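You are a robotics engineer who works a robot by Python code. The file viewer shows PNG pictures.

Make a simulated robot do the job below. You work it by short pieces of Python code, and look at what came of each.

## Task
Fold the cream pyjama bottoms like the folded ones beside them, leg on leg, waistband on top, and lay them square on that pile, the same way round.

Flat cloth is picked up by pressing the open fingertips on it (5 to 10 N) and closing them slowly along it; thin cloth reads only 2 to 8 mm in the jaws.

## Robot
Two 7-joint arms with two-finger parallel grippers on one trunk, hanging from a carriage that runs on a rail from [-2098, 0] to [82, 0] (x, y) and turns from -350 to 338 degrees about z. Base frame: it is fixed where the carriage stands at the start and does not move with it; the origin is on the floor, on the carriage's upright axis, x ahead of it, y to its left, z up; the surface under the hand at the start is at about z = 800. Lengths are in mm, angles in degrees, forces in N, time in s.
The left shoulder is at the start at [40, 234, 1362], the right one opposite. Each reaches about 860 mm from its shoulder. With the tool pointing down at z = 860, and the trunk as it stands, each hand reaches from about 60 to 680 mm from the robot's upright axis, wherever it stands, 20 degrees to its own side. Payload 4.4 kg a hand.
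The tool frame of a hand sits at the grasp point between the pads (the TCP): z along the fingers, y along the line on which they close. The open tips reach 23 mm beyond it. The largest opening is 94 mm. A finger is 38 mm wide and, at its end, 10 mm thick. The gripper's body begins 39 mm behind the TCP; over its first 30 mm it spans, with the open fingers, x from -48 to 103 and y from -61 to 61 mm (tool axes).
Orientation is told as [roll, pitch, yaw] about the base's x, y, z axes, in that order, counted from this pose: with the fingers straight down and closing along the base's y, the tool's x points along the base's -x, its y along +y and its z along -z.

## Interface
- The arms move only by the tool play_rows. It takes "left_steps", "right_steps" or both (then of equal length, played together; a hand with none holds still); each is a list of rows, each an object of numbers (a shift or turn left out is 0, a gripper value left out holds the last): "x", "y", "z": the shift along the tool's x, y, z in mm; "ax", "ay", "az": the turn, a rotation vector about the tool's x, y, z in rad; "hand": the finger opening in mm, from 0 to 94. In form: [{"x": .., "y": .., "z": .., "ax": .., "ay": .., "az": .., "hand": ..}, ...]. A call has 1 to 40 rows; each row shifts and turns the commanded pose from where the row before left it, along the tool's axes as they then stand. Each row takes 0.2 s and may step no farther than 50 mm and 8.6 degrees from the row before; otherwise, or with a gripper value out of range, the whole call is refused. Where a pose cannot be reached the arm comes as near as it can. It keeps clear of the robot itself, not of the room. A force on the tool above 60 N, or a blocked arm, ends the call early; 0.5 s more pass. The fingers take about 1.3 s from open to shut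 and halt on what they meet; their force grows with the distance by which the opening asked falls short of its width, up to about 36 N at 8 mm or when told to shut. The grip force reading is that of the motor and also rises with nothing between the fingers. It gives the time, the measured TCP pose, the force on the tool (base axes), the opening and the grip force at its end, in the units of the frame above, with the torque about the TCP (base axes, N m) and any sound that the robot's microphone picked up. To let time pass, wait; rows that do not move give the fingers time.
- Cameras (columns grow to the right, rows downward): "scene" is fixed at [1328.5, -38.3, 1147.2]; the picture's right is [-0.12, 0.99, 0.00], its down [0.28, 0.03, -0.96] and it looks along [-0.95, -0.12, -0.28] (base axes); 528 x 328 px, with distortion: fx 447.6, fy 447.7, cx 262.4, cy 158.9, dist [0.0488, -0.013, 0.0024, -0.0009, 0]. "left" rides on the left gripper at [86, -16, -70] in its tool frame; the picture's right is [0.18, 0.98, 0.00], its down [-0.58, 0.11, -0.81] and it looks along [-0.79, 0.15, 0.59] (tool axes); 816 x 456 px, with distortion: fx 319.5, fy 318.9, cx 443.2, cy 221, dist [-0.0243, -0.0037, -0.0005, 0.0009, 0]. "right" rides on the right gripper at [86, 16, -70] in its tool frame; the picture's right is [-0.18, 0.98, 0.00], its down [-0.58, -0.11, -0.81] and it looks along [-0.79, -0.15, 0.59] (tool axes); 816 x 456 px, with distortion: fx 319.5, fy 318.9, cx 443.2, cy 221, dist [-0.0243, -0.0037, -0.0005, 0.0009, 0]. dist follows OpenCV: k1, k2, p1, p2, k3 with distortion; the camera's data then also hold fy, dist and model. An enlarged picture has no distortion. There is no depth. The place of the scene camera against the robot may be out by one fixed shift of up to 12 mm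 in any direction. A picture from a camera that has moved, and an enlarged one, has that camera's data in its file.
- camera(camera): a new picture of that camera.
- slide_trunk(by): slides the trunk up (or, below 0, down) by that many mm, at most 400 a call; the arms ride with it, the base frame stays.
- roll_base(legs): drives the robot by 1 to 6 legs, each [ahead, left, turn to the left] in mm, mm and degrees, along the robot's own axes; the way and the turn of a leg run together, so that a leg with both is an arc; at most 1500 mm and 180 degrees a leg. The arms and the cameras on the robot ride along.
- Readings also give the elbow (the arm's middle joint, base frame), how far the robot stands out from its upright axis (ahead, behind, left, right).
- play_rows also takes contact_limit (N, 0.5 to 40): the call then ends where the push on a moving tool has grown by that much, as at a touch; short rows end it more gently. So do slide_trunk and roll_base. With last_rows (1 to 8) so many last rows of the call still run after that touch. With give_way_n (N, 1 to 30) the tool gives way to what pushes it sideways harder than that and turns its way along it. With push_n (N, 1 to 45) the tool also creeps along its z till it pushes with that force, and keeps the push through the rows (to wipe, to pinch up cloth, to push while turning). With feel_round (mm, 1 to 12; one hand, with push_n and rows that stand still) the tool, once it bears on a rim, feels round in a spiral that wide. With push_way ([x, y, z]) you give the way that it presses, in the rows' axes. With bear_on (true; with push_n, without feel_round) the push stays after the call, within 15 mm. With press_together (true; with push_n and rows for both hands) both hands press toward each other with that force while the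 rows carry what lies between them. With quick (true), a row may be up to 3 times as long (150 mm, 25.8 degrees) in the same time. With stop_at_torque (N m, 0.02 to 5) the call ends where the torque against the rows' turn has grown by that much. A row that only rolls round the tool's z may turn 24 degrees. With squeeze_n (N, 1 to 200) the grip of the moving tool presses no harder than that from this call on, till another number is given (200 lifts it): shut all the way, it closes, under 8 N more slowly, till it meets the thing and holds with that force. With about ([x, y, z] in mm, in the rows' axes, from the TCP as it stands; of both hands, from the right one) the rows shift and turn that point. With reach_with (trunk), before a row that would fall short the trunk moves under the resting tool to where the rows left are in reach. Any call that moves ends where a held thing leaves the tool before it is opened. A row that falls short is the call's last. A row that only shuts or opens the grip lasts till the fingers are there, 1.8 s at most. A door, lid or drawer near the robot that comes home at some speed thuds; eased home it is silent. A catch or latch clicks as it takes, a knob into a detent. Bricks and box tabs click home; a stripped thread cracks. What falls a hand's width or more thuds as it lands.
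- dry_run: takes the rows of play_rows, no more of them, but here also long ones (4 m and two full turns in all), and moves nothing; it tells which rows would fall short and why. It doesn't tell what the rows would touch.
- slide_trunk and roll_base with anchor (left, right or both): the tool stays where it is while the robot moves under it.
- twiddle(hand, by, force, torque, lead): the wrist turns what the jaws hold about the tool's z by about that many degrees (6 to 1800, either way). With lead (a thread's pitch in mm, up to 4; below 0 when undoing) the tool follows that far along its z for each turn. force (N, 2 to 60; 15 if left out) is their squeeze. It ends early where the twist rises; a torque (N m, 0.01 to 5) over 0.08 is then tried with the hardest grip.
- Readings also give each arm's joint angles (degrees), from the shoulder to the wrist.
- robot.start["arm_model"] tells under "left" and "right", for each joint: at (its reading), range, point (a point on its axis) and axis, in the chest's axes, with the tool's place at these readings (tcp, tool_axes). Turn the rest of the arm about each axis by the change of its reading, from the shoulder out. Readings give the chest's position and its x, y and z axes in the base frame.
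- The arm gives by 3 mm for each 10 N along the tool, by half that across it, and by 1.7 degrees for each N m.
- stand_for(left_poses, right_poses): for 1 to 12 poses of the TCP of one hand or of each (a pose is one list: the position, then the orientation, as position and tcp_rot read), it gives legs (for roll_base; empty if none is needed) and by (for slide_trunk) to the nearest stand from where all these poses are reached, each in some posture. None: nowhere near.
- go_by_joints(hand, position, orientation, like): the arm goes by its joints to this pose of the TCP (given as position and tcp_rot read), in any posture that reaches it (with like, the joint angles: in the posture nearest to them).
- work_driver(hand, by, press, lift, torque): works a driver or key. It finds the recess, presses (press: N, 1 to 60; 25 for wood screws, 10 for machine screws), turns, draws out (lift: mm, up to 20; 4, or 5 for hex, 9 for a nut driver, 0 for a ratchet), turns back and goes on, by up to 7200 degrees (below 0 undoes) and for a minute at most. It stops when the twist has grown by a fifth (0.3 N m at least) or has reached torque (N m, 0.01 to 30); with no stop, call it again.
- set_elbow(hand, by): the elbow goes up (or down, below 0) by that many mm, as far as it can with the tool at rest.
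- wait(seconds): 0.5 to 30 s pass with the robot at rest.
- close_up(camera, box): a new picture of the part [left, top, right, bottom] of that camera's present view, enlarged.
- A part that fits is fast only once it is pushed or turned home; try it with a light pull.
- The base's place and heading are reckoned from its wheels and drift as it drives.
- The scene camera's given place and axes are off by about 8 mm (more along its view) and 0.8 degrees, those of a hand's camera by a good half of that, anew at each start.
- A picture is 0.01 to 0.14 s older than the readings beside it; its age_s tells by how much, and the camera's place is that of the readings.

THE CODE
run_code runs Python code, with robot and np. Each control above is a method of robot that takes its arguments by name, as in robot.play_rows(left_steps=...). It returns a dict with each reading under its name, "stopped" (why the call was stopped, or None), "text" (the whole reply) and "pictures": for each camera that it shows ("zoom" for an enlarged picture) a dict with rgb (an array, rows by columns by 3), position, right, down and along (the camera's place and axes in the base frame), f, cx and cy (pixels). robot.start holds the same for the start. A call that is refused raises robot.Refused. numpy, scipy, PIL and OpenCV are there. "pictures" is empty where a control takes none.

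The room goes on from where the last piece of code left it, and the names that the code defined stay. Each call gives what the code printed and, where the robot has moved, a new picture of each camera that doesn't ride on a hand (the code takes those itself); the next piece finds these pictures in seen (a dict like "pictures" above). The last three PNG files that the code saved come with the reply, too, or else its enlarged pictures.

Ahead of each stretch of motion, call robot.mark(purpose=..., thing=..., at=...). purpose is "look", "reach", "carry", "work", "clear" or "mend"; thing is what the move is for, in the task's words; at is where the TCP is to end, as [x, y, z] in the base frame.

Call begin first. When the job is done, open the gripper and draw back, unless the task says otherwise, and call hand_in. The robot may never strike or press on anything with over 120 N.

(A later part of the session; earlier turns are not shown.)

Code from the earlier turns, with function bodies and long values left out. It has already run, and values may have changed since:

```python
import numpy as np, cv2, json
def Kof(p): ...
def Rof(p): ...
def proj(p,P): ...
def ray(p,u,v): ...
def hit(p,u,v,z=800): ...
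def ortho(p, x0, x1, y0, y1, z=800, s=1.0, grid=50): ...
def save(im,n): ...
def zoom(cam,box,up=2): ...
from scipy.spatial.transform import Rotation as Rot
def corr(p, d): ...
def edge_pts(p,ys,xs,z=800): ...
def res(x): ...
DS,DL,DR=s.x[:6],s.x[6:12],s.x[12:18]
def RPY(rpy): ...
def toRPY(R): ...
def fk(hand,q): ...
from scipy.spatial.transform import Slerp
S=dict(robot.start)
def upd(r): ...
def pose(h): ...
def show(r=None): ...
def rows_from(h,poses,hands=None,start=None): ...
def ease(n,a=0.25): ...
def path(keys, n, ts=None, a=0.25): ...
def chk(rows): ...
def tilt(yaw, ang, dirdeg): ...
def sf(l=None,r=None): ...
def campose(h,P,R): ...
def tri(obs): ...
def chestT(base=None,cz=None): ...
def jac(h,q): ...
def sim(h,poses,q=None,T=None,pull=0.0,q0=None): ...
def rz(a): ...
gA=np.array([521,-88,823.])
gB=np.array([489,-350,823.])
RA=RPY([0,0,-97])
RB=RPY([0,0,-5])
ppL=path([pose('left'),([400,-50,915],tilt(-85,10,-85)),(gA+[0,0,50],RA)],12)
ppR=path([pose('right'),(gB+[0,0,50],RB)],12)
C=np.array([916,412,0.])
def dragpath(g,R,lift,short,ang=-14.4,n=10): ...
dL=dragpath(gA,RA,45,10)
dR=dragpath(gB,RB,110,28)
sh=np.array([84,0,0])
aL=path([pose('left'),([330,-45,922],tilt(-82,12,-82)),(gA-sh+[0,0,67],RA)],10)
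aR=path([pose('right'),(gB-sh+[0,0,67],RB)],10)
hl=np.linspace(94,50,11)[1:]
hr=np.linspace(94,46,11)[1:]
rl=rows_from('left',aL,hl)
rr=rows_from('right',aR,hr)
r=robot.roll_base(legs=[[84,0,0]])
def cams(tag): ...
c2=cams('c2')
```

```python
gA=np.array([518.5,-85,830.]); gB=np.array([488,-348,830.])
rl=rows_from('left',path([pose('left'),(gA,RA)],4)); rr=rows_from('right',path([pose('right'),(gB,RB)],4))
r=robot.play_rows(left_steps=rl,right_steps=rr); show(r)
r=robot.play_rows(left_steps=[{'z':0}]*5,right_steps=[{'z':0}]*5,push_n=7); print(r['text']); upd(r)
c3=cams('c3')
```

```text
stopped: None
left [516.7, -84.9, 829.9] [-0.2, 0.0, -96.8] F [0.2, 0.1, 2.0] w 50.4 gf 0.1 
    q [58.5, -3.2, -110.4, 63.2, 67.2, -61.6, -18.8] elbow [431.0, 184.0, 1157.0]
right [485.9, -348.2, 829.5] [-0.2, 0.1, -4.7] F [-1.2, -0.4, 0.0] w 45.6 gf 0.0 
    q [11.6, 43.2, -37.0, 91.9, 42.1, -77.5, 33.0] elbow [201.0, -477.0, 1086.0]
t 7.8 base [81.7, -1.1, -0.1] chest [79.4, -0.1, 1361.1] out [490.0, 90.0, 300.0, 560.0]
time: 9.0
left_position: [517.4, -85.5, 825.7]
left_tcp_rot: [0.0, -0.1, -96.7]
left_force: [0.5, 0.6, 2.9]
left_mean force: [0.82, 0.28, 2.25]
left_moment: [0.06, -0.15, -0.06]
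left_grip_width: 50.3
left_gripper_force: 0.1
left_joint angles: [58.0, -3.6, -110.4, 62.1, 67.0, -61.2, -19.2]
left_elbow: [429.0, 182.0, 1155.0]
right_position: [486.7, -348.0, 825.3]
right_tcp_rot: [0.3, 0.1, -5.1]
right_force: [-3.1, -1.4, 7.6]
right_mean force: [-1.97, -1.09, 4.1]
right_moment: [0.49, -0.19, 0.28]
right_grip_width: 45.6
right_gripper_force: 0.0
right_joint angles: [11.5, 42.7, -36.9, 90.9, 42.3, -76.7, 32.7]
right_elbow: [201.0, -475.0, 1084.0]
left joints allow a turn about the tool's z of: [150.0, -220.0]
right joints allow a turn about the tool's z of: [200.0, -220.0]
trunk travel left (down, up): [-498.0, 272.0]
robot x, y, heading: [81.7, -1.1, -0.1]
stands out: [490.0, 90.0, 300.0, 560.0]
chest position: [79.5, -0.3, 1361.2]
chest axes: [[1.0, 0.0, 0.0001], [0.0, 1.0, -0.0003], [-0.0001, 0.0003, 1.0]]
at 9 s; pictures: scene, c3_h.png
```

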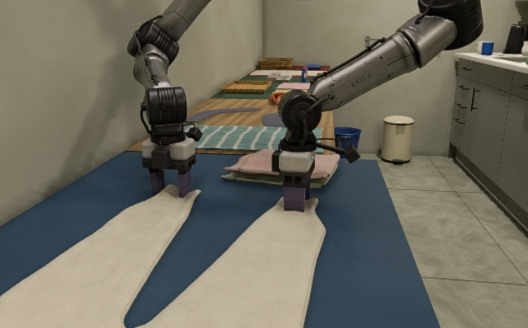

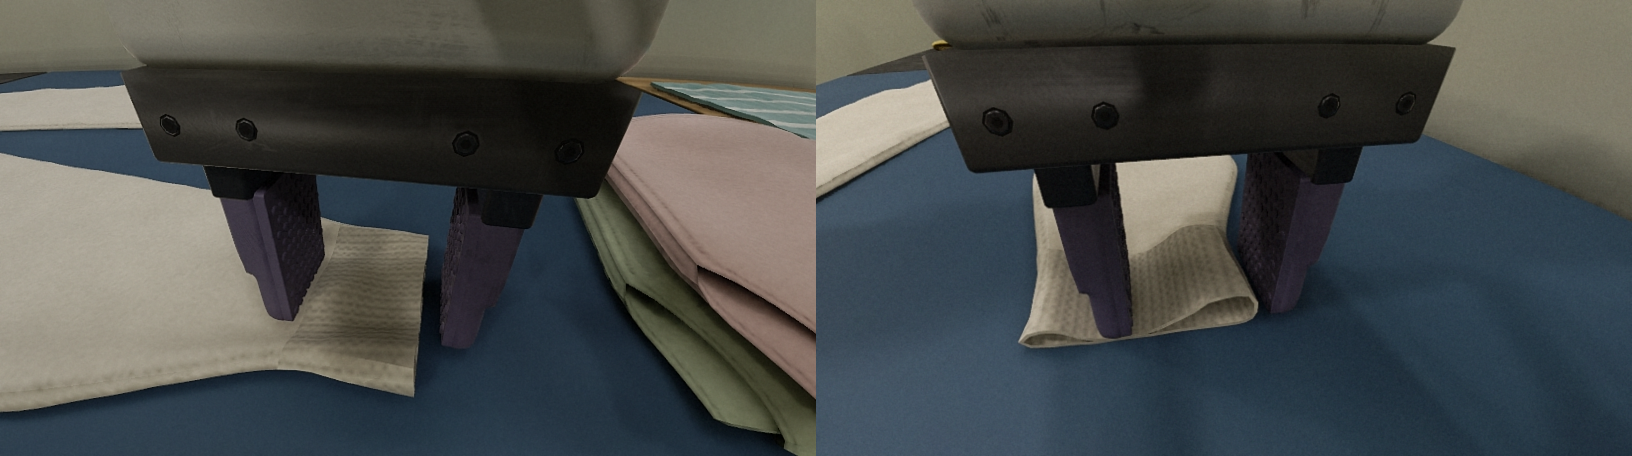

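```python
def closing(w0,n=8,pre=3,post=3): return [{'z':0}]*pre+[{'hand':float(w)} for w in np.linspace(w0,0,n+1)[1:]]+[{'hand':0}]*post
r=robot.play_rows(left_steps=closing(50,pre=4),right_steps=closing(46,pre=4),push_n=7); show(r)
c3=cams('c3')
```

```text
stopped: None
left [518.5, -85.3, 825.4] [0.1, 0.0, -96.8] F [1.6, 0.0, 6.7] w 3.6 gf 36.2 
    q [57.9, -3.6, -110.2, 62.0, 66.8, -61.3, -19.3] elbow [429.0, 181.0, 1154.0]
right [488.3, -347.2, 825.4] [0.2, 0.0, -4.8] F [0.7, 1.9, 6.9] w 3.8 gf 36.1 
    q [11.6, 42.7, -37.0, 90.9, 42.1, -76.8, 32.5] elbow [202.0, -474.0, 1084.0]
t 14.1 base [81.7, -1.1, -0.1] chest [79.9, -0.1, 1361.1] out [490.0, 90.0, 300.0, 560.0]
at 14 s; pictures: scene, c3_h.png
```

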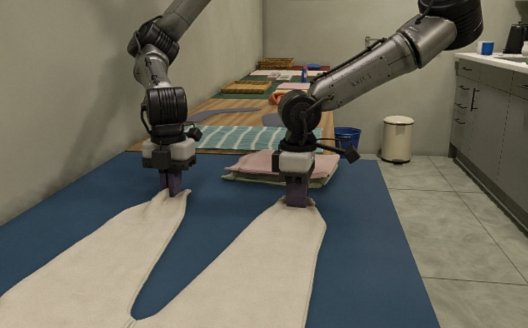

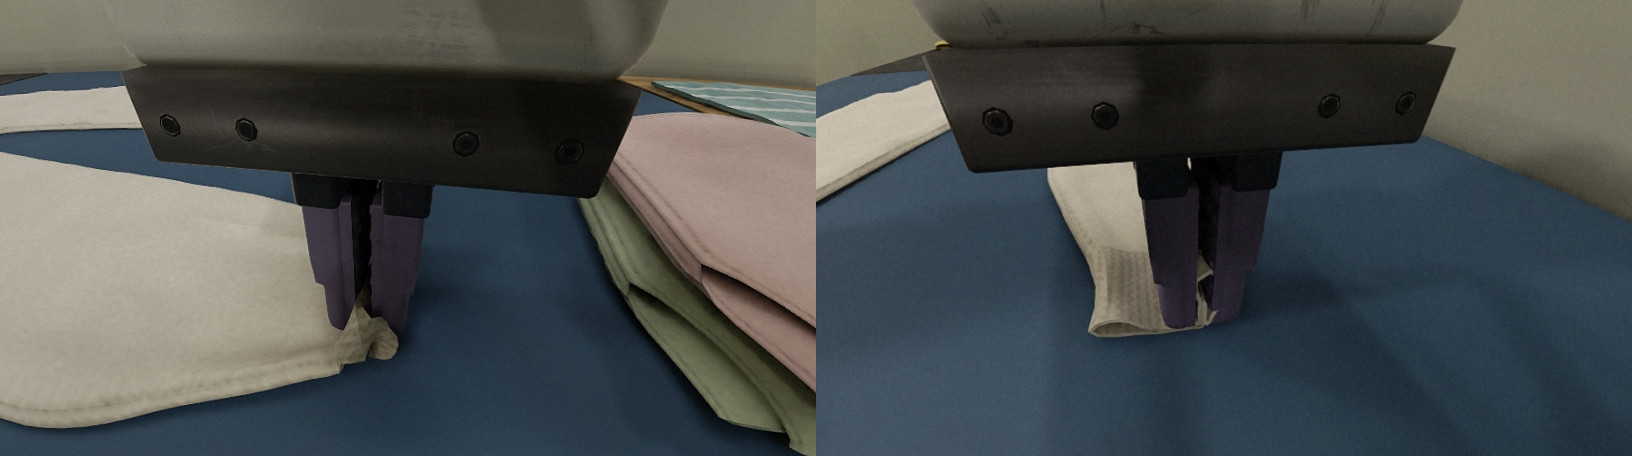

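```python
mA=np.array([541.5,-88,825.]); mB=np.array([488,-327,825.])
def dragpose(h,u,lift,short):
    g,R=G0[h]; m=mA if h=='left' else mB
    Q=rz(-14.4*u); l=min(1,u/0.55); l=l*(2-l)
    p=C+Q@(m-C)+(g-m)*(1-u)+[0,0,lift*l]+Q@np.array([0.993,-0.115,0])*short*l*l
    return p,Q@R
G0={h:pose(h) for h in ('left','right')}
us=ease(7)*0.55
pL=[dragpose('left',u,40,8) for u in us]; pR=[dragpose('right',u,115,36) for u in us]
rl=rows_from('left',pL); rr=rows_from('right',pR); print(chk(rl),chk(rr),[int(e[1]) for q,e,_ in sim('right',pR)])
robot.mark(purpose='carry',thing='cream pyjama bottoms, drawn into reach by the cuffs',at=[429,21,830])
r=robot.play_rows(left_steps=rl,right_steps=rr); show(r)
c4=cams('c4')
def sz(box=[100,110,400,296],name='sz.png',k=2.5):
    z=corr(zoom('scene',box),DS); save(cv2.resize(z['rgb'],None,fx=k,fy=k,interpolation=cv2.INTER_CUBIC),name); return z
save(ortho(c4['scene'],150,1000,-600,150,z=806,s=1.3),'o5.png')
z=sz()
```

```text
(np.float64(15.7), np.float64(1.4)) (np.float64(35.0), np.float64(1.4)) [-480, -490, -495, -497, -496, -494, -493]
stopped: None
left [472.2, -31.9, 862.8] [-0.4, 0.0, -104.9] F [1.1, -0.1, 0.1] w 3.6 gf 36.1 
    q [62.6, 7.7, -112.5, 85.9, 62.3, -64.7, -14.9] elbow [447.0, 256.0, 1178.0]
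right [423.6, -279.6, 937.1] [0.0, -0.1, -12.9] F [-0.8, 0.2, -1.0] w 3.8 gf 35.3 
    q [6.3, 46.1, -33.5, 120.5, 41.3, -95.0, 57.1] elbow [175.0, -492.0, 1094.0]
t 16.0 base [81.7, -1.1, -0.1] chest [79.5, -0.2, 1361.1] out [460.0, 90.0, 330.0, 580.0]
at 16 s; pictures: scene, c4_h.png, o5.png, sz.png
```

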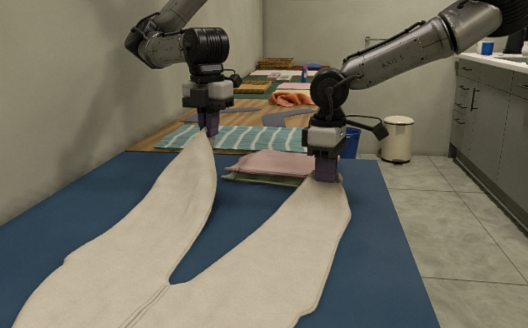

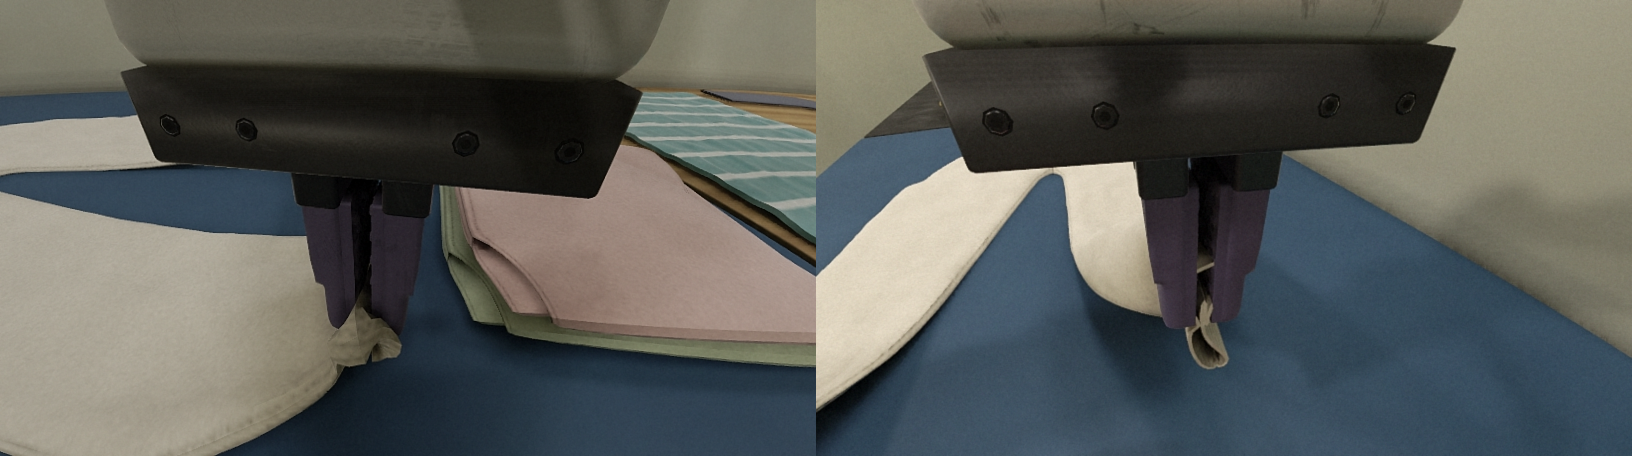

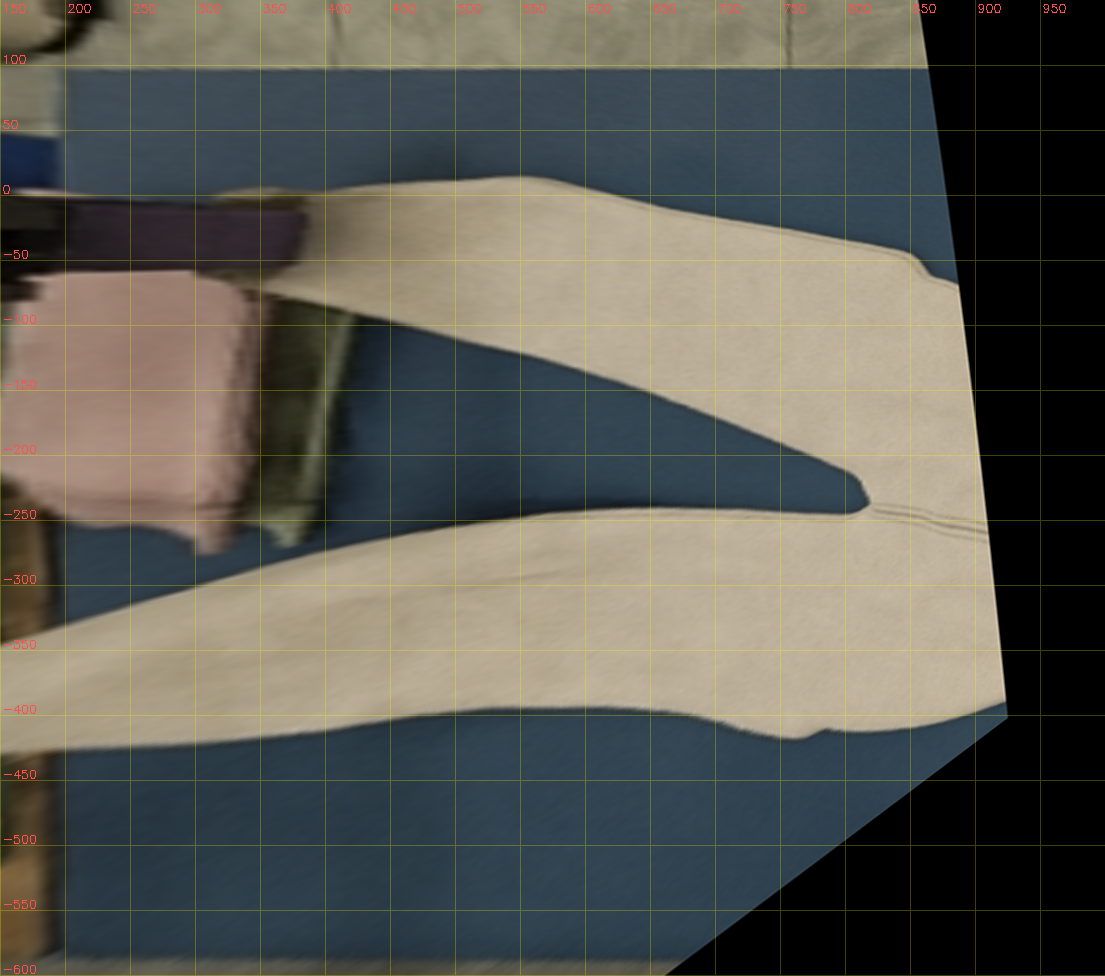

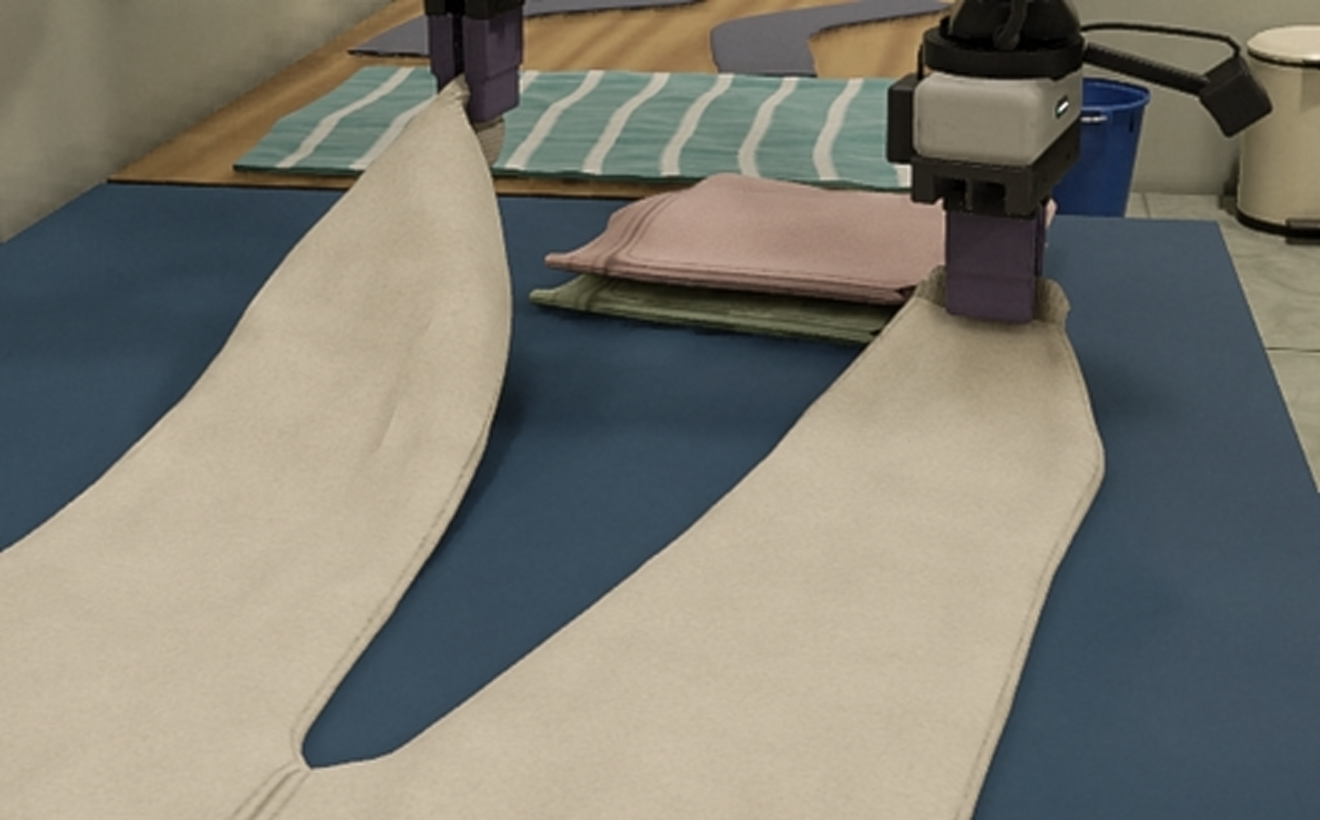

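```python
n=8; us=0.55+ease(n)*0.45; f=(us-0.55)/0.45
dd=np.array([-0.934,0.358,0])
pL=[];pR=[]
for u,k in zip(us,f):
    dn=np.clip((k-0.55)/0.45,0,1)
    p,R=dragpose('left',u,40-31*dn,8-8*dn); pL.append((p+dd*12*k,R))
    p,R=dragpose('right',u,115+25*k,36+14*k); pR.append((p+dd*12*k,R))
print(pL[-1][0],pR[-1][0])
rl=rows_from('left',pL); rr=rows_from('right',pR); print(chk(rl),chk(rr),[int(e[1]) for q,e,_ in sim('right',pR)])
r=robot.play_rows(left_steps=rl,right_steps=rr); show(r)
c5=cams('c5')
save(ortho(c5['scene'],150,1000,-600,150,z=806,s=1.3),'o5.png')
z=sz()
```

```text
[417.71  25.14 834.  ] [ 353.12 -210.96  965.  ]
(np.float64(17.2), np.float64(1.0)) (np.float64(15.6), np.float64(1.0)) [-491, -489, -485, -481, -476, -471, -465, -462]
stopped: None
left [418.1, 25.3, 833.2] [0.6, -0.1, -111.3] F [1.2, -0.8, 1.9] w 3.5 gf 36.0 
    q [60.4, 15.0, -118.6, 96.1, 52.3, -61.4, -12.6] elbow [433.0, 305.0, 1166.0]
right [353.1, -210.5, 966.0] [0.2, 0.1, -19.4] F [1.0, 0.1, -1.8] w 3.8 gf 35.9 
    q [1.7, 40.3, -37.4, 134.6, 33.7, -105.6, 74.0] elbow [153.0, -462.0, 1064.0]
t 18.2 base [81.7, -1.1, -0.1] chest [79.4, -0.1, 1361.5] out [430.0, 90.0, 380.0, 540.0]
at 19 s; pictures: scene, c5_h.png, o5.png, sz.png
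```

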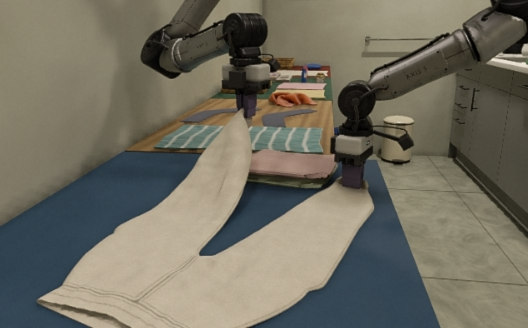

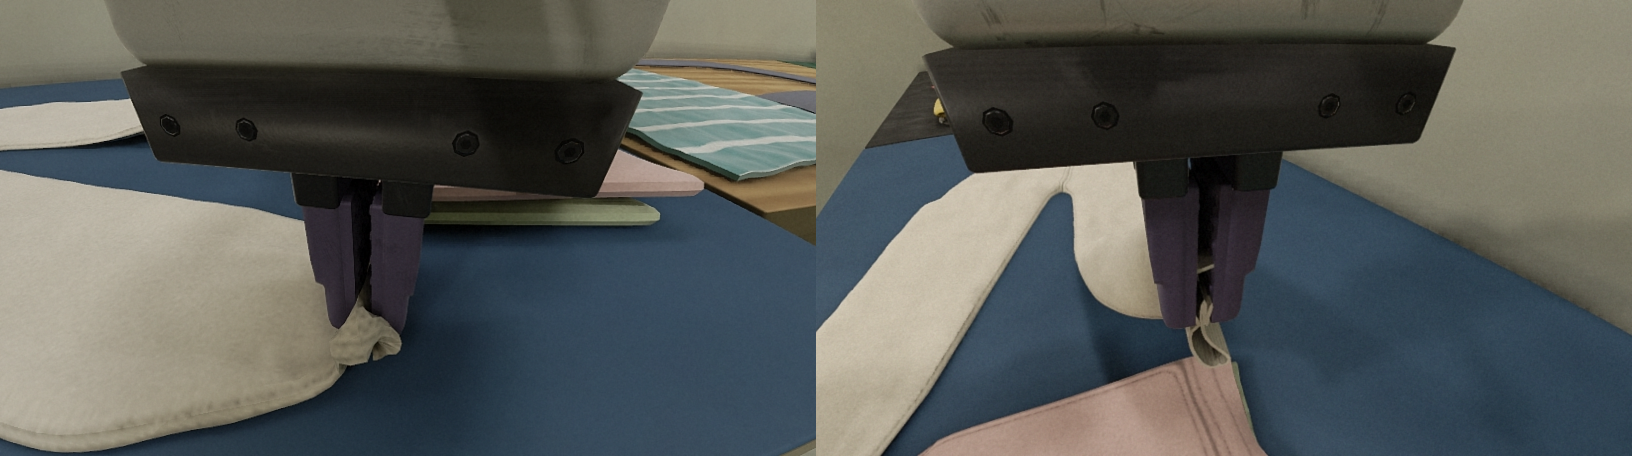

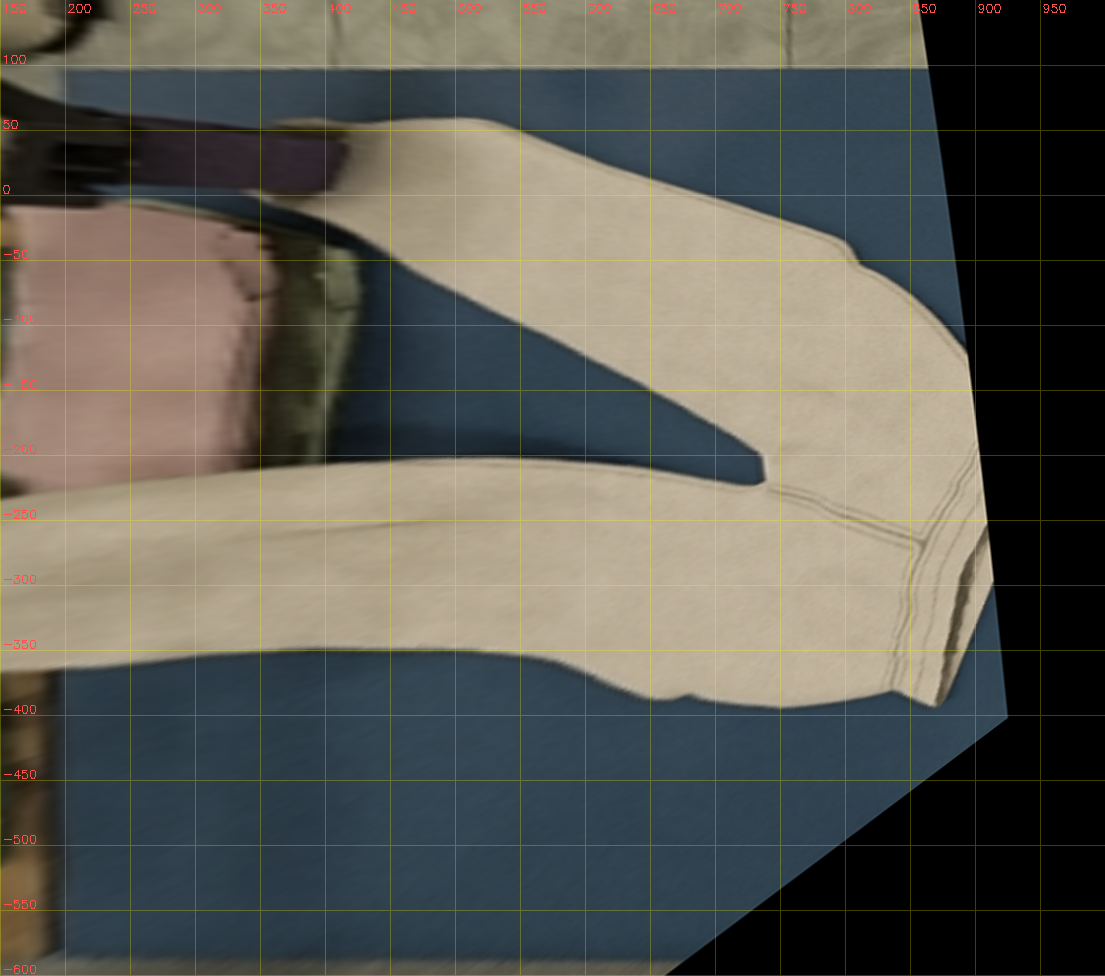

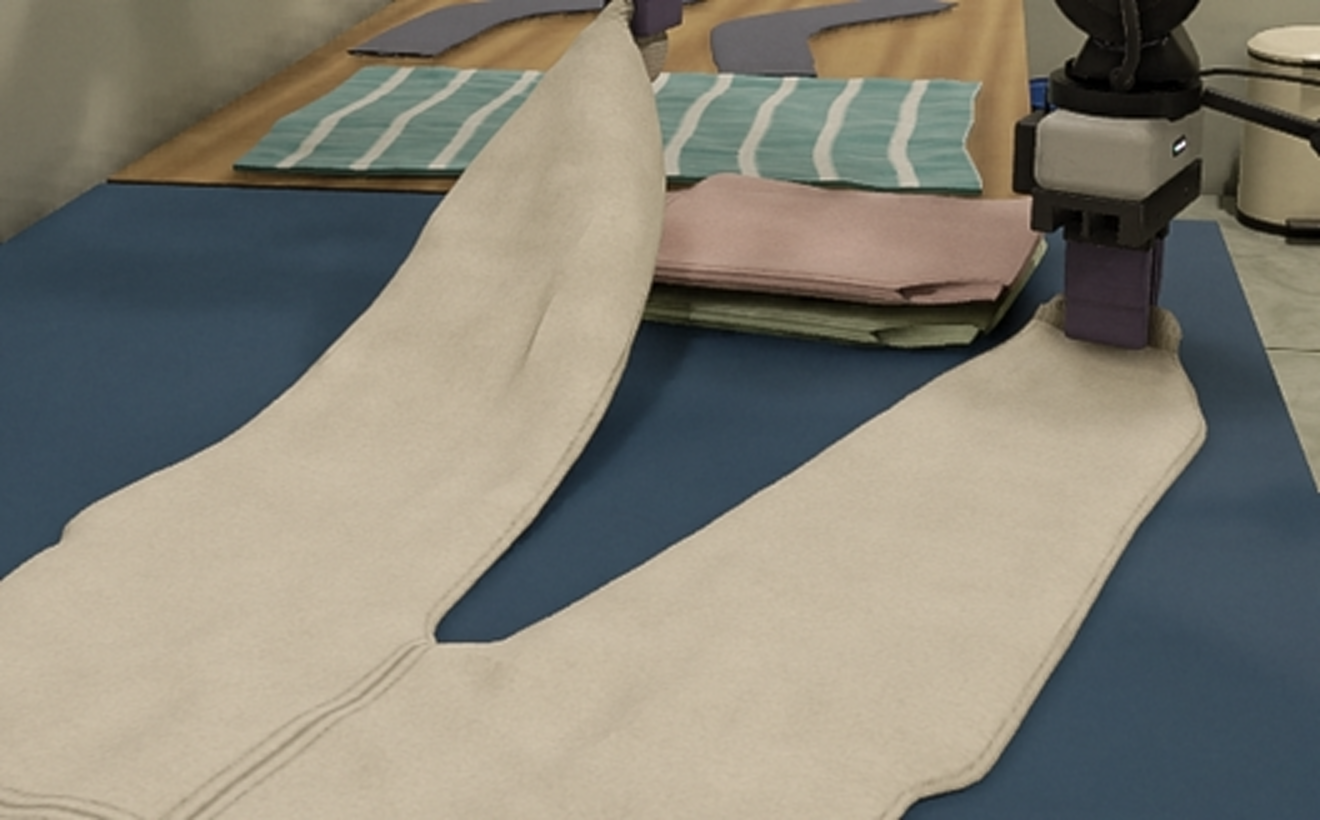

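```python
def segd(a,b,c,d):
    t=np.linspace(0,1,15)[:,None]; P=a+(b-a)*t; Q=c+(d-c)*t
    return np.linalg.norm(P[:,None]-Q[None],axis=2).min()
def links(h,q,T):
    c,Cc=T; p,R,pts=fk(h,q); W=lambda v:Cc@v+c
    return [W(pts[1]),W(pts[3]),W(pts[5]),W(p)]
def clear(ql,qr,T):
    A=links('left',ql,T); B=links('right',qr,T)
    m=min(segd(A[i],A[i+1],B[j],B[j+1]) for i in range(3) for j in range(3))
    c=T[0]; t=min(segd(c+[0,0,-40],c+[0,0,300],X[j],X[j+1]) for X in (A,B) for j in (1,2))
    return round(m),round(t)
def simbase(q,P,T_list):
    q=dict(q)
    for T in T_list:
        for h in q: q[h]=sim(h,[P[h]],q=q[h],T=T)[-1][0]
    return q
W0=np.array([897,-282,0.]); dv=np.array([-0.938,0.347,0]); nv=np.array([0.347,0.938,0])
def GP(s,t,z): return W0+dv*s+nv*t+[0,0,z]
def foldposes(n,s=70,r=104,y0=-10,y1=-30,tl=35,pR0=None,pR1=None,RR1=None):
    L=[];Rr=[]
    for u in ease(n):
        a=np.pi*u; tip=GP(s,-r*np.cos(a),803+0.92*r*np.sin(a)+14*u)
        R=tilt(y0+(y1-y0)*u,tl*u,-110); L.append((tip-23*R[:,2],R))
        Rr.append((pR0[0]+(pR1-pR0[0])*u+[0,0,20*np.sin(a)],Slerp([0,1],Rot.from_matrix([pR0[1],RR1]))(u).as_matrix()))
    return L,Rr
pw=(np.array([640,-50,965.]),RPY([0,0,-40]))
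for hd,cz_ in ((-60,1150),(-66,1160),(-72,1170)):
    q={'left':sim('left',path([pose('left'),pw],10))[-1][0],'right':np.array(S['right_joint angles'])}
    P={'left':pw,'right':pose('right')}
    q=simbase(q,P,[chestT((80,a),1361) for a in np.linspace(0,hd,12)])
    print(hd,'turned',q['left'].round(),q['right'].round(),clear(q['left'],q['right'],chestT((80,hd),1361)))
    q=simbase(q,P,[chestT((80,hd),z) for z in np.linspace(1361,cz_,8)]); T=chestT((80,hd),cz_)
    print('   low',q['left'].round(),q['right'].round(),clear(q['left'],q['right'],T),links('left',q['left'],T)[1].round(),links('right',q['right'],T)[1].round())
    o=sim('left',path([pw,(GP(70,-122,825),RPY([0,0,-10]))],10),q=q['left'],T=T); q['left']=o[-1][0]
    print('   grasp',q['left'].round(),o[-1][1].round(),round(o[-1][2],1),clear(q['left'],q['right'],T))
    L,Rr=foldposes(10,pR0=pose('right'),pR1=np.array([425,-80,960.]),RR1=tilt(-20,15,-110))
    ol=sim('left',L,q=q['left'],T=T); orr=sim('right',Rr,q=q['right'],T=T)
    for i in (2,4,6,9): print('   ',i,ol[i][0].round(),ol[i][1].round(),round(ol[i][2],1),orr[i][0].round(),orr[i][1].round(),round(orr[i][2],1),clear(ol[i][0],orr[i][0],T))
```

```text
-60 turned [ 56.  83. -96. 115.  67. -56.  59.] [  33.   -4.  -72.   96.   32. -108.   40.] (329, 366)
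   low [ 73.  96. -78. 129.  88. -85.  53.] [  64.   -6.  -73.  109.   70. -115.   66.] (299, 339) [ 626.  275. 1158.] [ 127. -408.  999.]
   grasp [ 73.  33. -80.  36.  81. -78.  53.] [ 616. -104. 1057.] 0.0 (227, 339)
    2 [ 74.  49. -76.  57.  86. -80.  51.] [ 661.  -12. 1085.] 0.0 [  69.  -13.  -77.  105.   72. -115.   71.] [ 162. -389. 1029.] 0.0 (224, 329)
    4 [ 71.  62. -71.  66.  94. -77.  41.] [ 674.   70. 1094.] 0.0 [  72.  -19.  -80.  100.   73. -115.   74.] [ 192. -363. 1051.] 0.0 (205, 322)
    6 [ 63.  70. -67.  66. 106. -70.  24.] [ 671.  131. 1090.] 0.0 [  74.  -23.  -84.   94.   73. -114.   75.] [ 209. -342. 1063.] 17.5 (197, 322)
    9 [ 51.  70. -64.  58. 121. -62.   2.] [ 664.  141. 1062.] 0.0 [  77.  -23.  -89.   88.   75. -112.   77.] [ 211. -345. 1074.] 77.1 (220, 338)
-66 turned [ 53.  91. -98. 118.  66. -51.  61.] [  33.   -8.  -75.   92.   32. -107.   36.] (329, 358)
   low [ 66. 106. -78. 131.  88. -78.  52.] [  63.  -11.  -75.  105.   67. -115.   61.] (275, 332) [ 620.  269. 1196.] [ 108. -386. 1001.]
   grasp [ 69.  45. -78.  47.  81. -78.  58.] [ 641.  -90. 1061.] 0.0 (229, 332)
    2 [ 69.  59. -73.  64.  87. -78.  54.] [ 674.   -6. 1092.] 0.0 [  67.  -17.  -78.  101.   69. -115.   65.] [ 143. -369. 1030.] 0.1 (211, 321)
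    4 [ 66.  72. -69.  71.  96. -74.  42.] [ 683.   74. 1110.] 0.0 [  70.  -23.  -81.   96.   70. -115.   69.] [ 170. -348. 1051.] 5.1 (193, 314)
    6 [ 56.  80. -67.  70. 112. -64.  23.] [ 677.  130. 1118.] 0.0 [  73.  -23.  -86.   91.   72. -113.   71.] [ 172. -352. 1067.] 59.4 (218, 327)
    9 [ 44.  79. -67.  61. 132. -56.  -3.] [ 673.  133. 1096.] 0.0 [  74.  -23.  -90.   86.   72. -113.   74.] [ 172. -352. 1067.] 118.2 (240, 338)
-72 turned [  50.   98. -101.  119.   64.  -44.   64.] [  34.  -12.  -78.   88.   32. -105.   33.] (329, 348)
   low [ 59. 116. -79. 133.  88. -68.  50.] [  60.  -16.  -76.  101.   64. -115.   55.] (252, 324) [ 611.  253. 1248.] [  92. -362. 1002.]
   grasp [ 63.  55. -74.  55.  81. -76.  61.] [ 657.  -84. 1069.] 0.0 (220, 324)
    2 [ 63.  69. -69.  69.  89. -75.  55.] [ 684.   -3. 1106.] 0.0 [  64.  -22.  -80.   98.   66. -115.   60.] [ 126. -348. 1031.] 0.1 (195, 311)
    4 [ 58.  81. -66.  75. 101. -69.  42.] [ 687.   73. 1135.] 0.0 [  69.  -23.  -84.   94.   68. -114.   64.] [ 132. -353. 1053.] 46.1 (211, 319)
    6 [ 49.  89. -70.  73. 121. -57.  18.] [ 681.  119. 1156.] 0.0 [  72.  -23.  -88.   90.   70. -112.   68.] [ 134. -357. 1066.] 99.2 (233, 329)
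    9 [ 41.  87. -76.  63. 148. -51. -12.] [ 681.  112. 1136.] 0.0 [  69.  -23.  -92.   86.   68. -114.   70.] [ 132. -352. 1051.] 155.9 (252, 336)
at 19 s; pictures: none, as the robot has not moved
```

```python
p0,R0l=pose('left')
pw=(np.array([650,-70,960.]),RPY([0,0,-48]))
pre=[(p0,R0l),(p0+[0,0,1],R0l),(p0+dv*3+[0,0,4],R0l),(p0+dv*8+[0,0,14],R0l)]
pp=pre+path([pre[-1],(p0+dv*5+[0,0,60],R0l),pw],11)
hs=[12,22,32,44]+[44]*11
rl=rows_from('left',pp,hs); print(chk(rl)); print(robot.dry_run(left_steps=rl)['text'])
robot.mark(purpose='reach',thing='waist of the cream pyjama bottoms',at=GP(80,-125,825).tolist())
r=robot.play_rows(left_steps=rl); show(r)
c6=cams('c6'); z=sz()
zc=zoom('scene',[300,160,388,215]); save(cv2.resize(zc['rgb'],None,fx=2,fy=2),'zc.png')
```

```text
(np.float64(47.4), np.float64(7.9))
every row is in reach
stopped: None
left [649.9, -70.7, 959.9] [-0.1, 0.4, -47.7] F [-1.1, 1.3, 0.9] w 44.2 gf 0.0 
    q [67.6, -3.8, -94.1, 51.5, 73.7, -74.8, 10.6] elbow [462.0, 178.0, 1218.0]
right [353.3, -210.6, 965.8] [0.2, 0.1, -19.3] F [1.5, 0.6, -1.6] w 3.8 gf 35.7 
    q [1.8, 40.2, -37.4, 134.5, 33.7, -105.6, 73.9] elbow [153.0, -462.0, 1064.0]
t 23.2 base [81.7, -1.1, -0.1] chest [79.4, -0.1, 1361.3] out [620.0, 90.0, 300.0, 540.0]
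at 23 s; pictures: scene, c6_h.png, sz.png, zc.png
```

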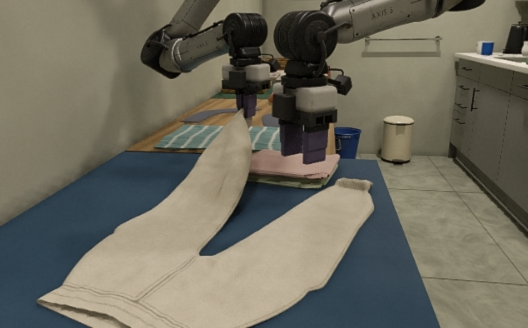

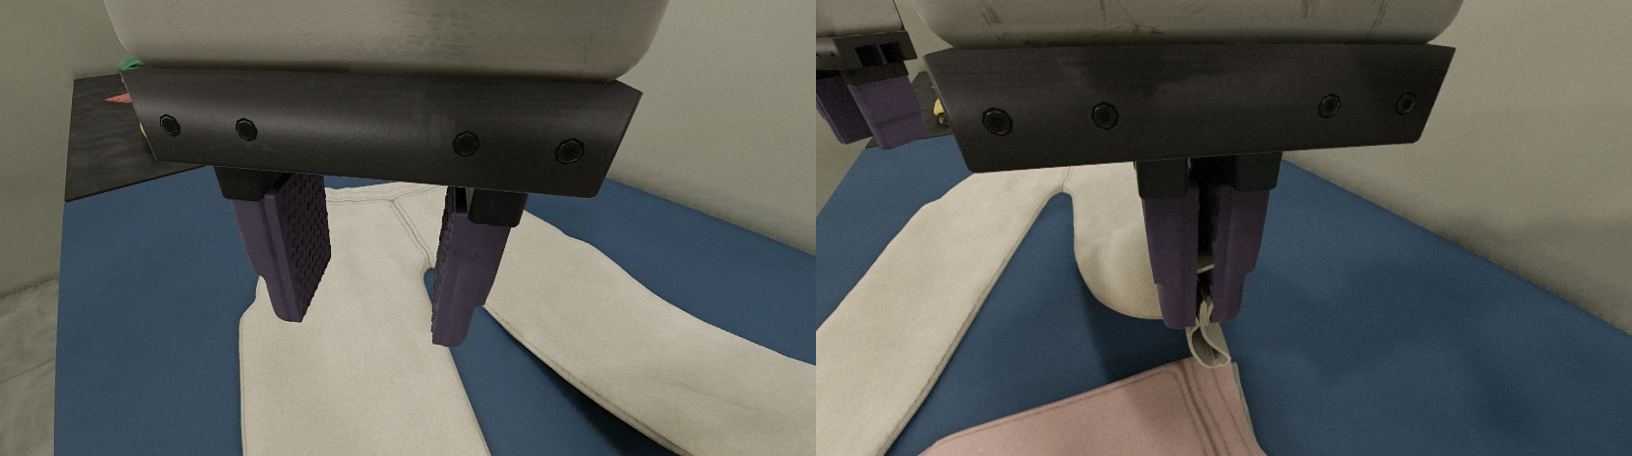

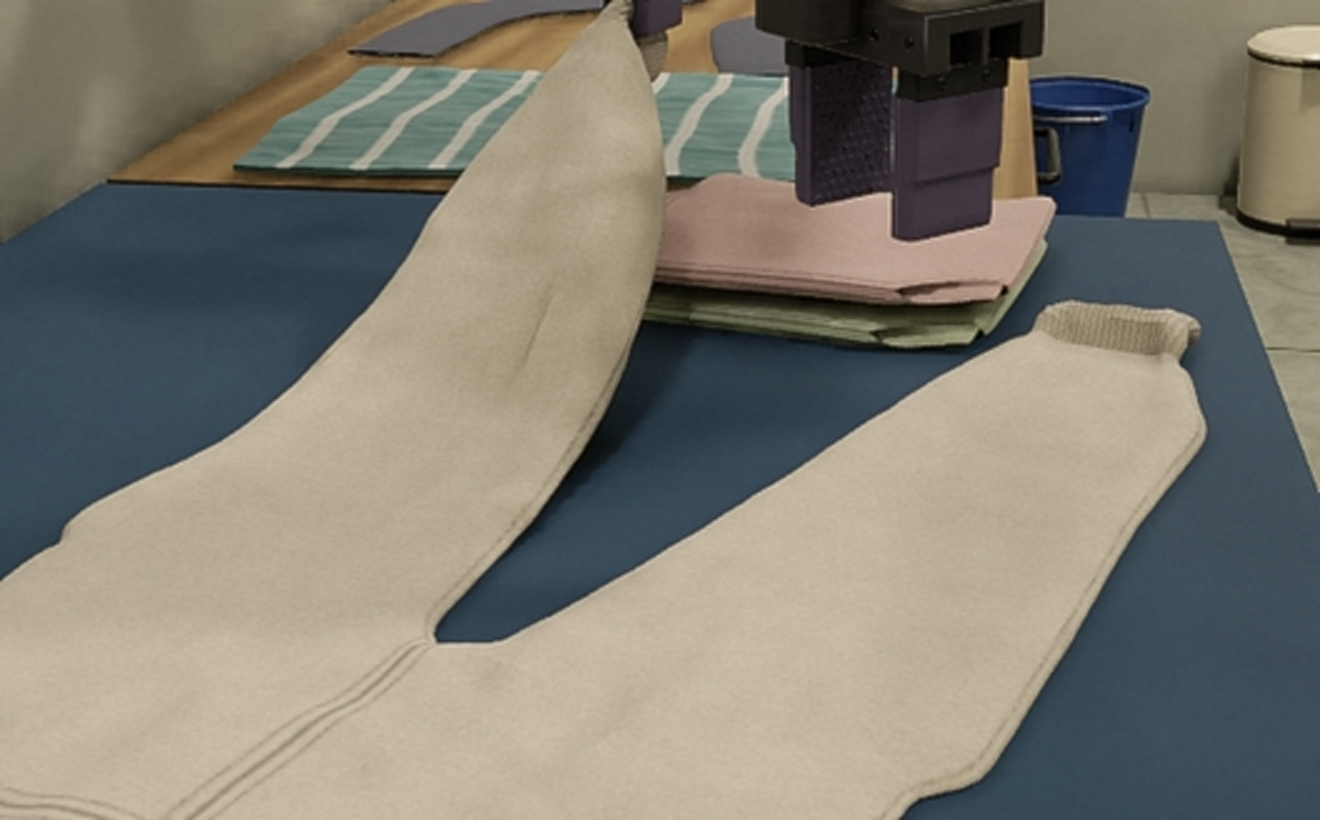

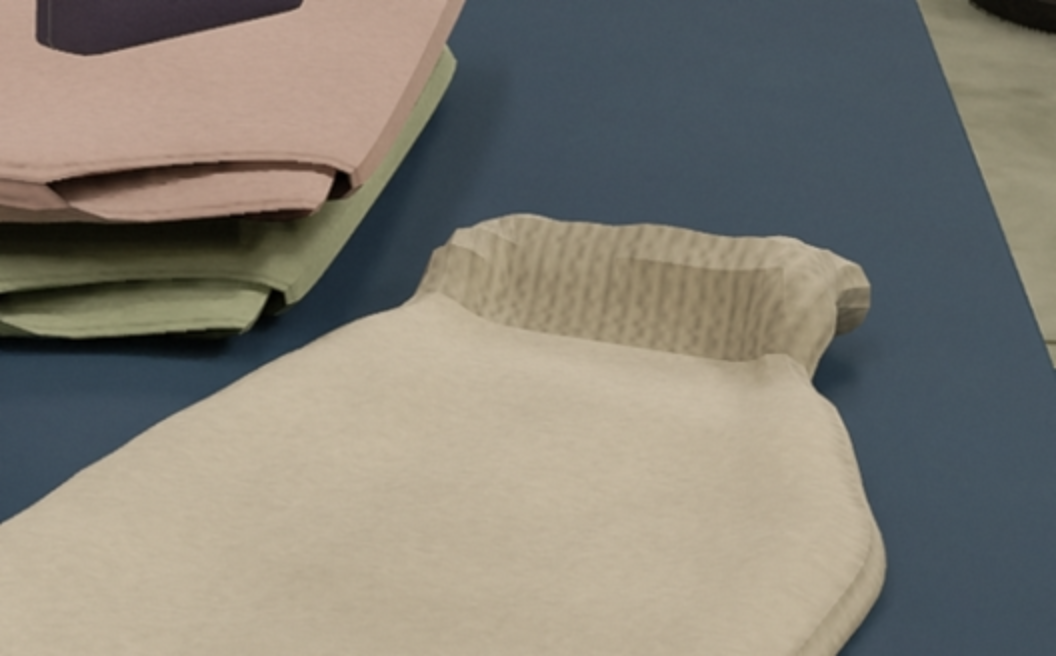

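```python
r=robot.roll_base(legs=[[0,0,-60]],anchor='both'); show(r)
if r['stopped'] is None:
    r=robot.slide_trunk(by=-200,anchor='both'); show(r)
c7=cams('c7')
save(ortho(c7['left'],550,1000,-450,50,z=806,s=2),'o7.png')
```

```text
stopped: None
left [649.5, -74.2, 959.4] [0.2, 0.1, -48.6] F [-0.7, -1.5, 1.7] w 44.2 gf 0.0 
    q [56.3, 80.4, -94.8, 111.2, 68.4, -57.5, 49.3] elbow [657.0, 194.0, 1307.0]
right [351.8, -212.0, 965.1] [0.0, 0.3, -19.9] F [-1.2, -0.3, -1.5] w 3.8 gf 36.0 
    q [32.5, -4.2, -72.1, 95.8, 31.3, -108.1, 39.4] elbow [47.0, -303.0, 1053.0]
t 32.2 base [78.2, 1.9, -60.2] chest [79.4, -0.0, 1360.7] out [400.0, 90.0, 670.0, 300.0]
stopped: None
left [649.8, -74.0, 959.9] [0.2, 0.1, -48.6] F [1.9, 0.5, 2.5] w 44.2 gf 0.1 
    q [69.0, 92.0, -76.9, 124.8, 86.0, -83.3, 45.0] elbow [639.0, 249.9, 1163.0]
right [351.5, -211.8, 966.1] [0.0, 0.3, -19.9] F [-1.0, 1.2, -2.0] w 3.8 gf 36.4 
    q [62.7, -6.2, -73.8, 108.3, 68.2, -115.2, 65.2] elbow [120.0, -404.0, 1001.0]
t 35.8 base [78.2, 1.9, -60.2] chest [79.5, -0.1, 1162.6] out [450.0, 90.0, 680.0, 300.0]
at 36 s; pictures: scene, c7_h.png, o7.png
```

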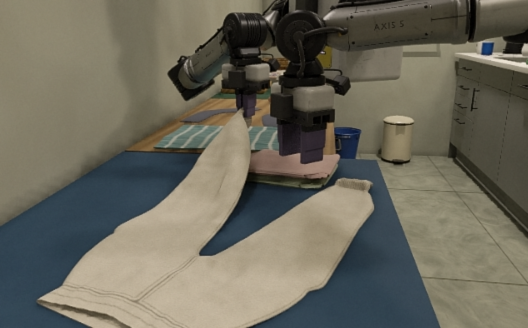

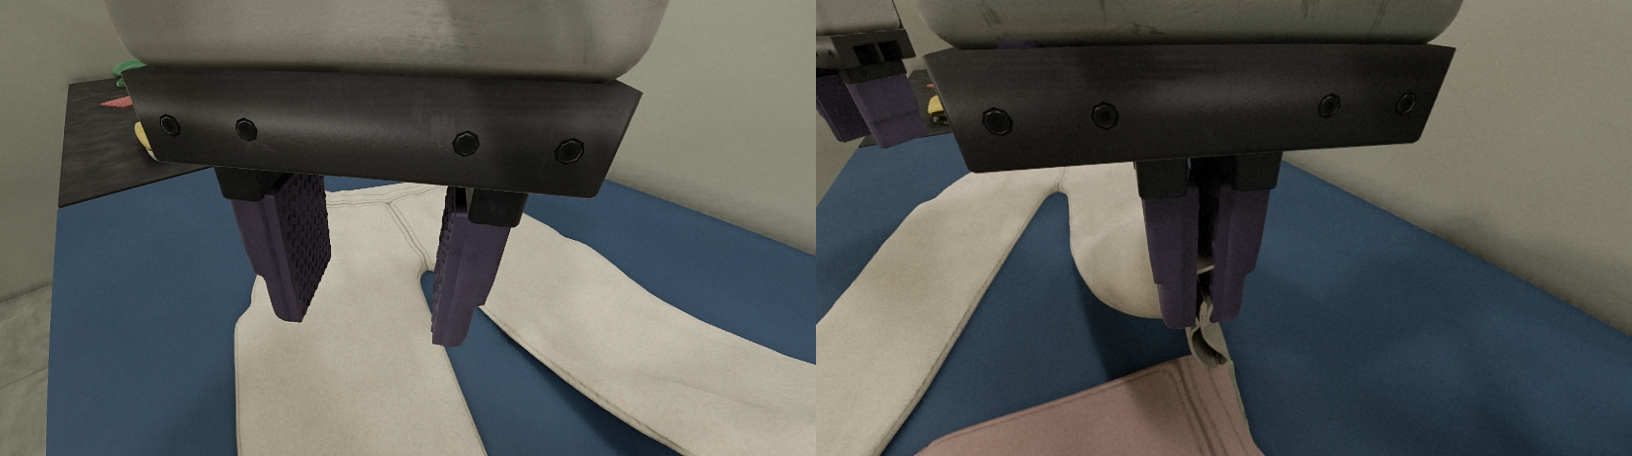

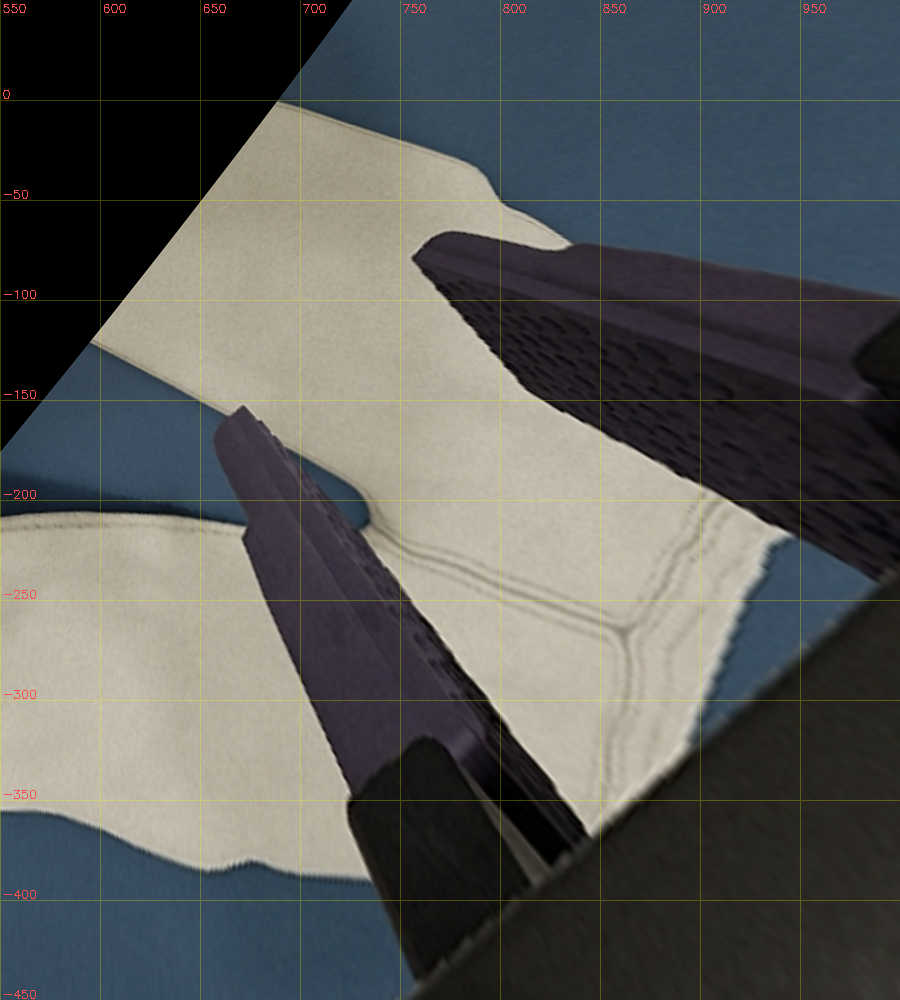

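```python
def drift(pa,pb,box,z=805):
    a=ortho(pa,*box,z=z,s=2,grid=0); b=ortho(pb,*box,z=z,s=2,grid=0)
    f=lambda im:(im[...,0].astype(np.float32)-im[...,2].astype(np.float32))
    A,B=f(a),f(b); m=20
    t=cv2.matchTemplate(A,B[m:-m,m:-m],cv2.TM_CCOEFF_NORMED); j,i=np.unravel_index(t.argmax(),t.shape)
    return (-(i-m)/2,(j-m)/2,round(float(t.max()),3))
print('drift new-old',drift(c6['left'],c7['left'],(745,825,-85,-5)),drift(c6['left'],c7['left'],(715,775,-235,-175)))
gW=np.array([775,-374,825.]); RW=RPY([0,0,-10])
pp=path([pose('left'),(gW+[0,0,65],RW)],10)
rl=rows_from('left',pp); print(chk(rl)); print(robot.dry_run(left_steps=rl+rows_from('left',[(gW,RW)],start=pp[-1]))['text'])
o=sim('left',pp+[(gW,RW)]); print(o[-1],[clear(q,S['right_joint angles'],chestT()) for q,_,_ in o])
```

```text
drift new-old (np.float64(1.0), np.float64(-2.0), 0.971) (np.float64(-2.0), np.float64(0.0), 0.969)
(np.float64(40.6), np.float64(4.7))
every row is in reach
(array([ 70.19,  34.35, -77.4 ,  40.54,  78.46, -78.42,  55.97]), array([ 617.68,  -96.31, 1058.39]), np.float64(0.00039393011787059107)) [(299, 338), (299, 338), (299, 338), (299, 338), (297, 338), (291, 338), (282, 338), (267, 338), (251, 338), (242, 338), (231, 338)]
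at 36 s; pictures: scene
```

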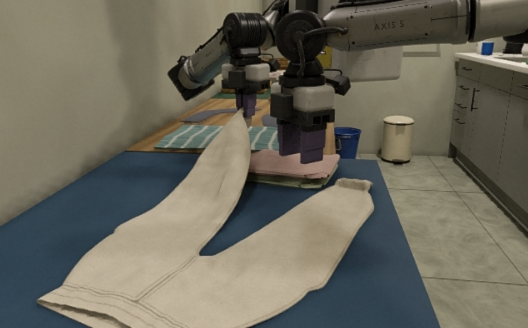

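```python
r=robot.play_rows(left_steps=rl); show(r)
c8=cams('c8')
save(ortho(c8['left'],680,980,-460,-180,z=805,s=3,grid=20),'o8.png')
z=sz([20,200,220,324],k=2.5)
```

```text
stopped: None
left [774.4, -374.6, 889.8] [-0.1, -0.1, -10.0] F [0.1, -0.3, 0.2] w 44.2 gf 0.1 
    q [76.0, 38.4, -79.6, 48.5, 80.7, -83.8, 60.1] elbow [635.0, -81.0, 1091.0]
right [351.4, -211.8, 965.2] [0.0, 0.3, -19.9] F [-1.0, 1.2, -1.2] w 3.8 gf 35.7 
    q [62.7, -6.2, -73.7, 108.3, 68.2, -115.3, 65.2] elbow [121.0, -404.0, 1000.0]
t 38.2 base [78.2, 1.9, -60.2] chest [79.4, 0.1, 1161.1] out [720.0, 90.0, 510.0, 300.0]
at 38 s; pictures: scene, c8_h.png, o8.png, sz.png
```

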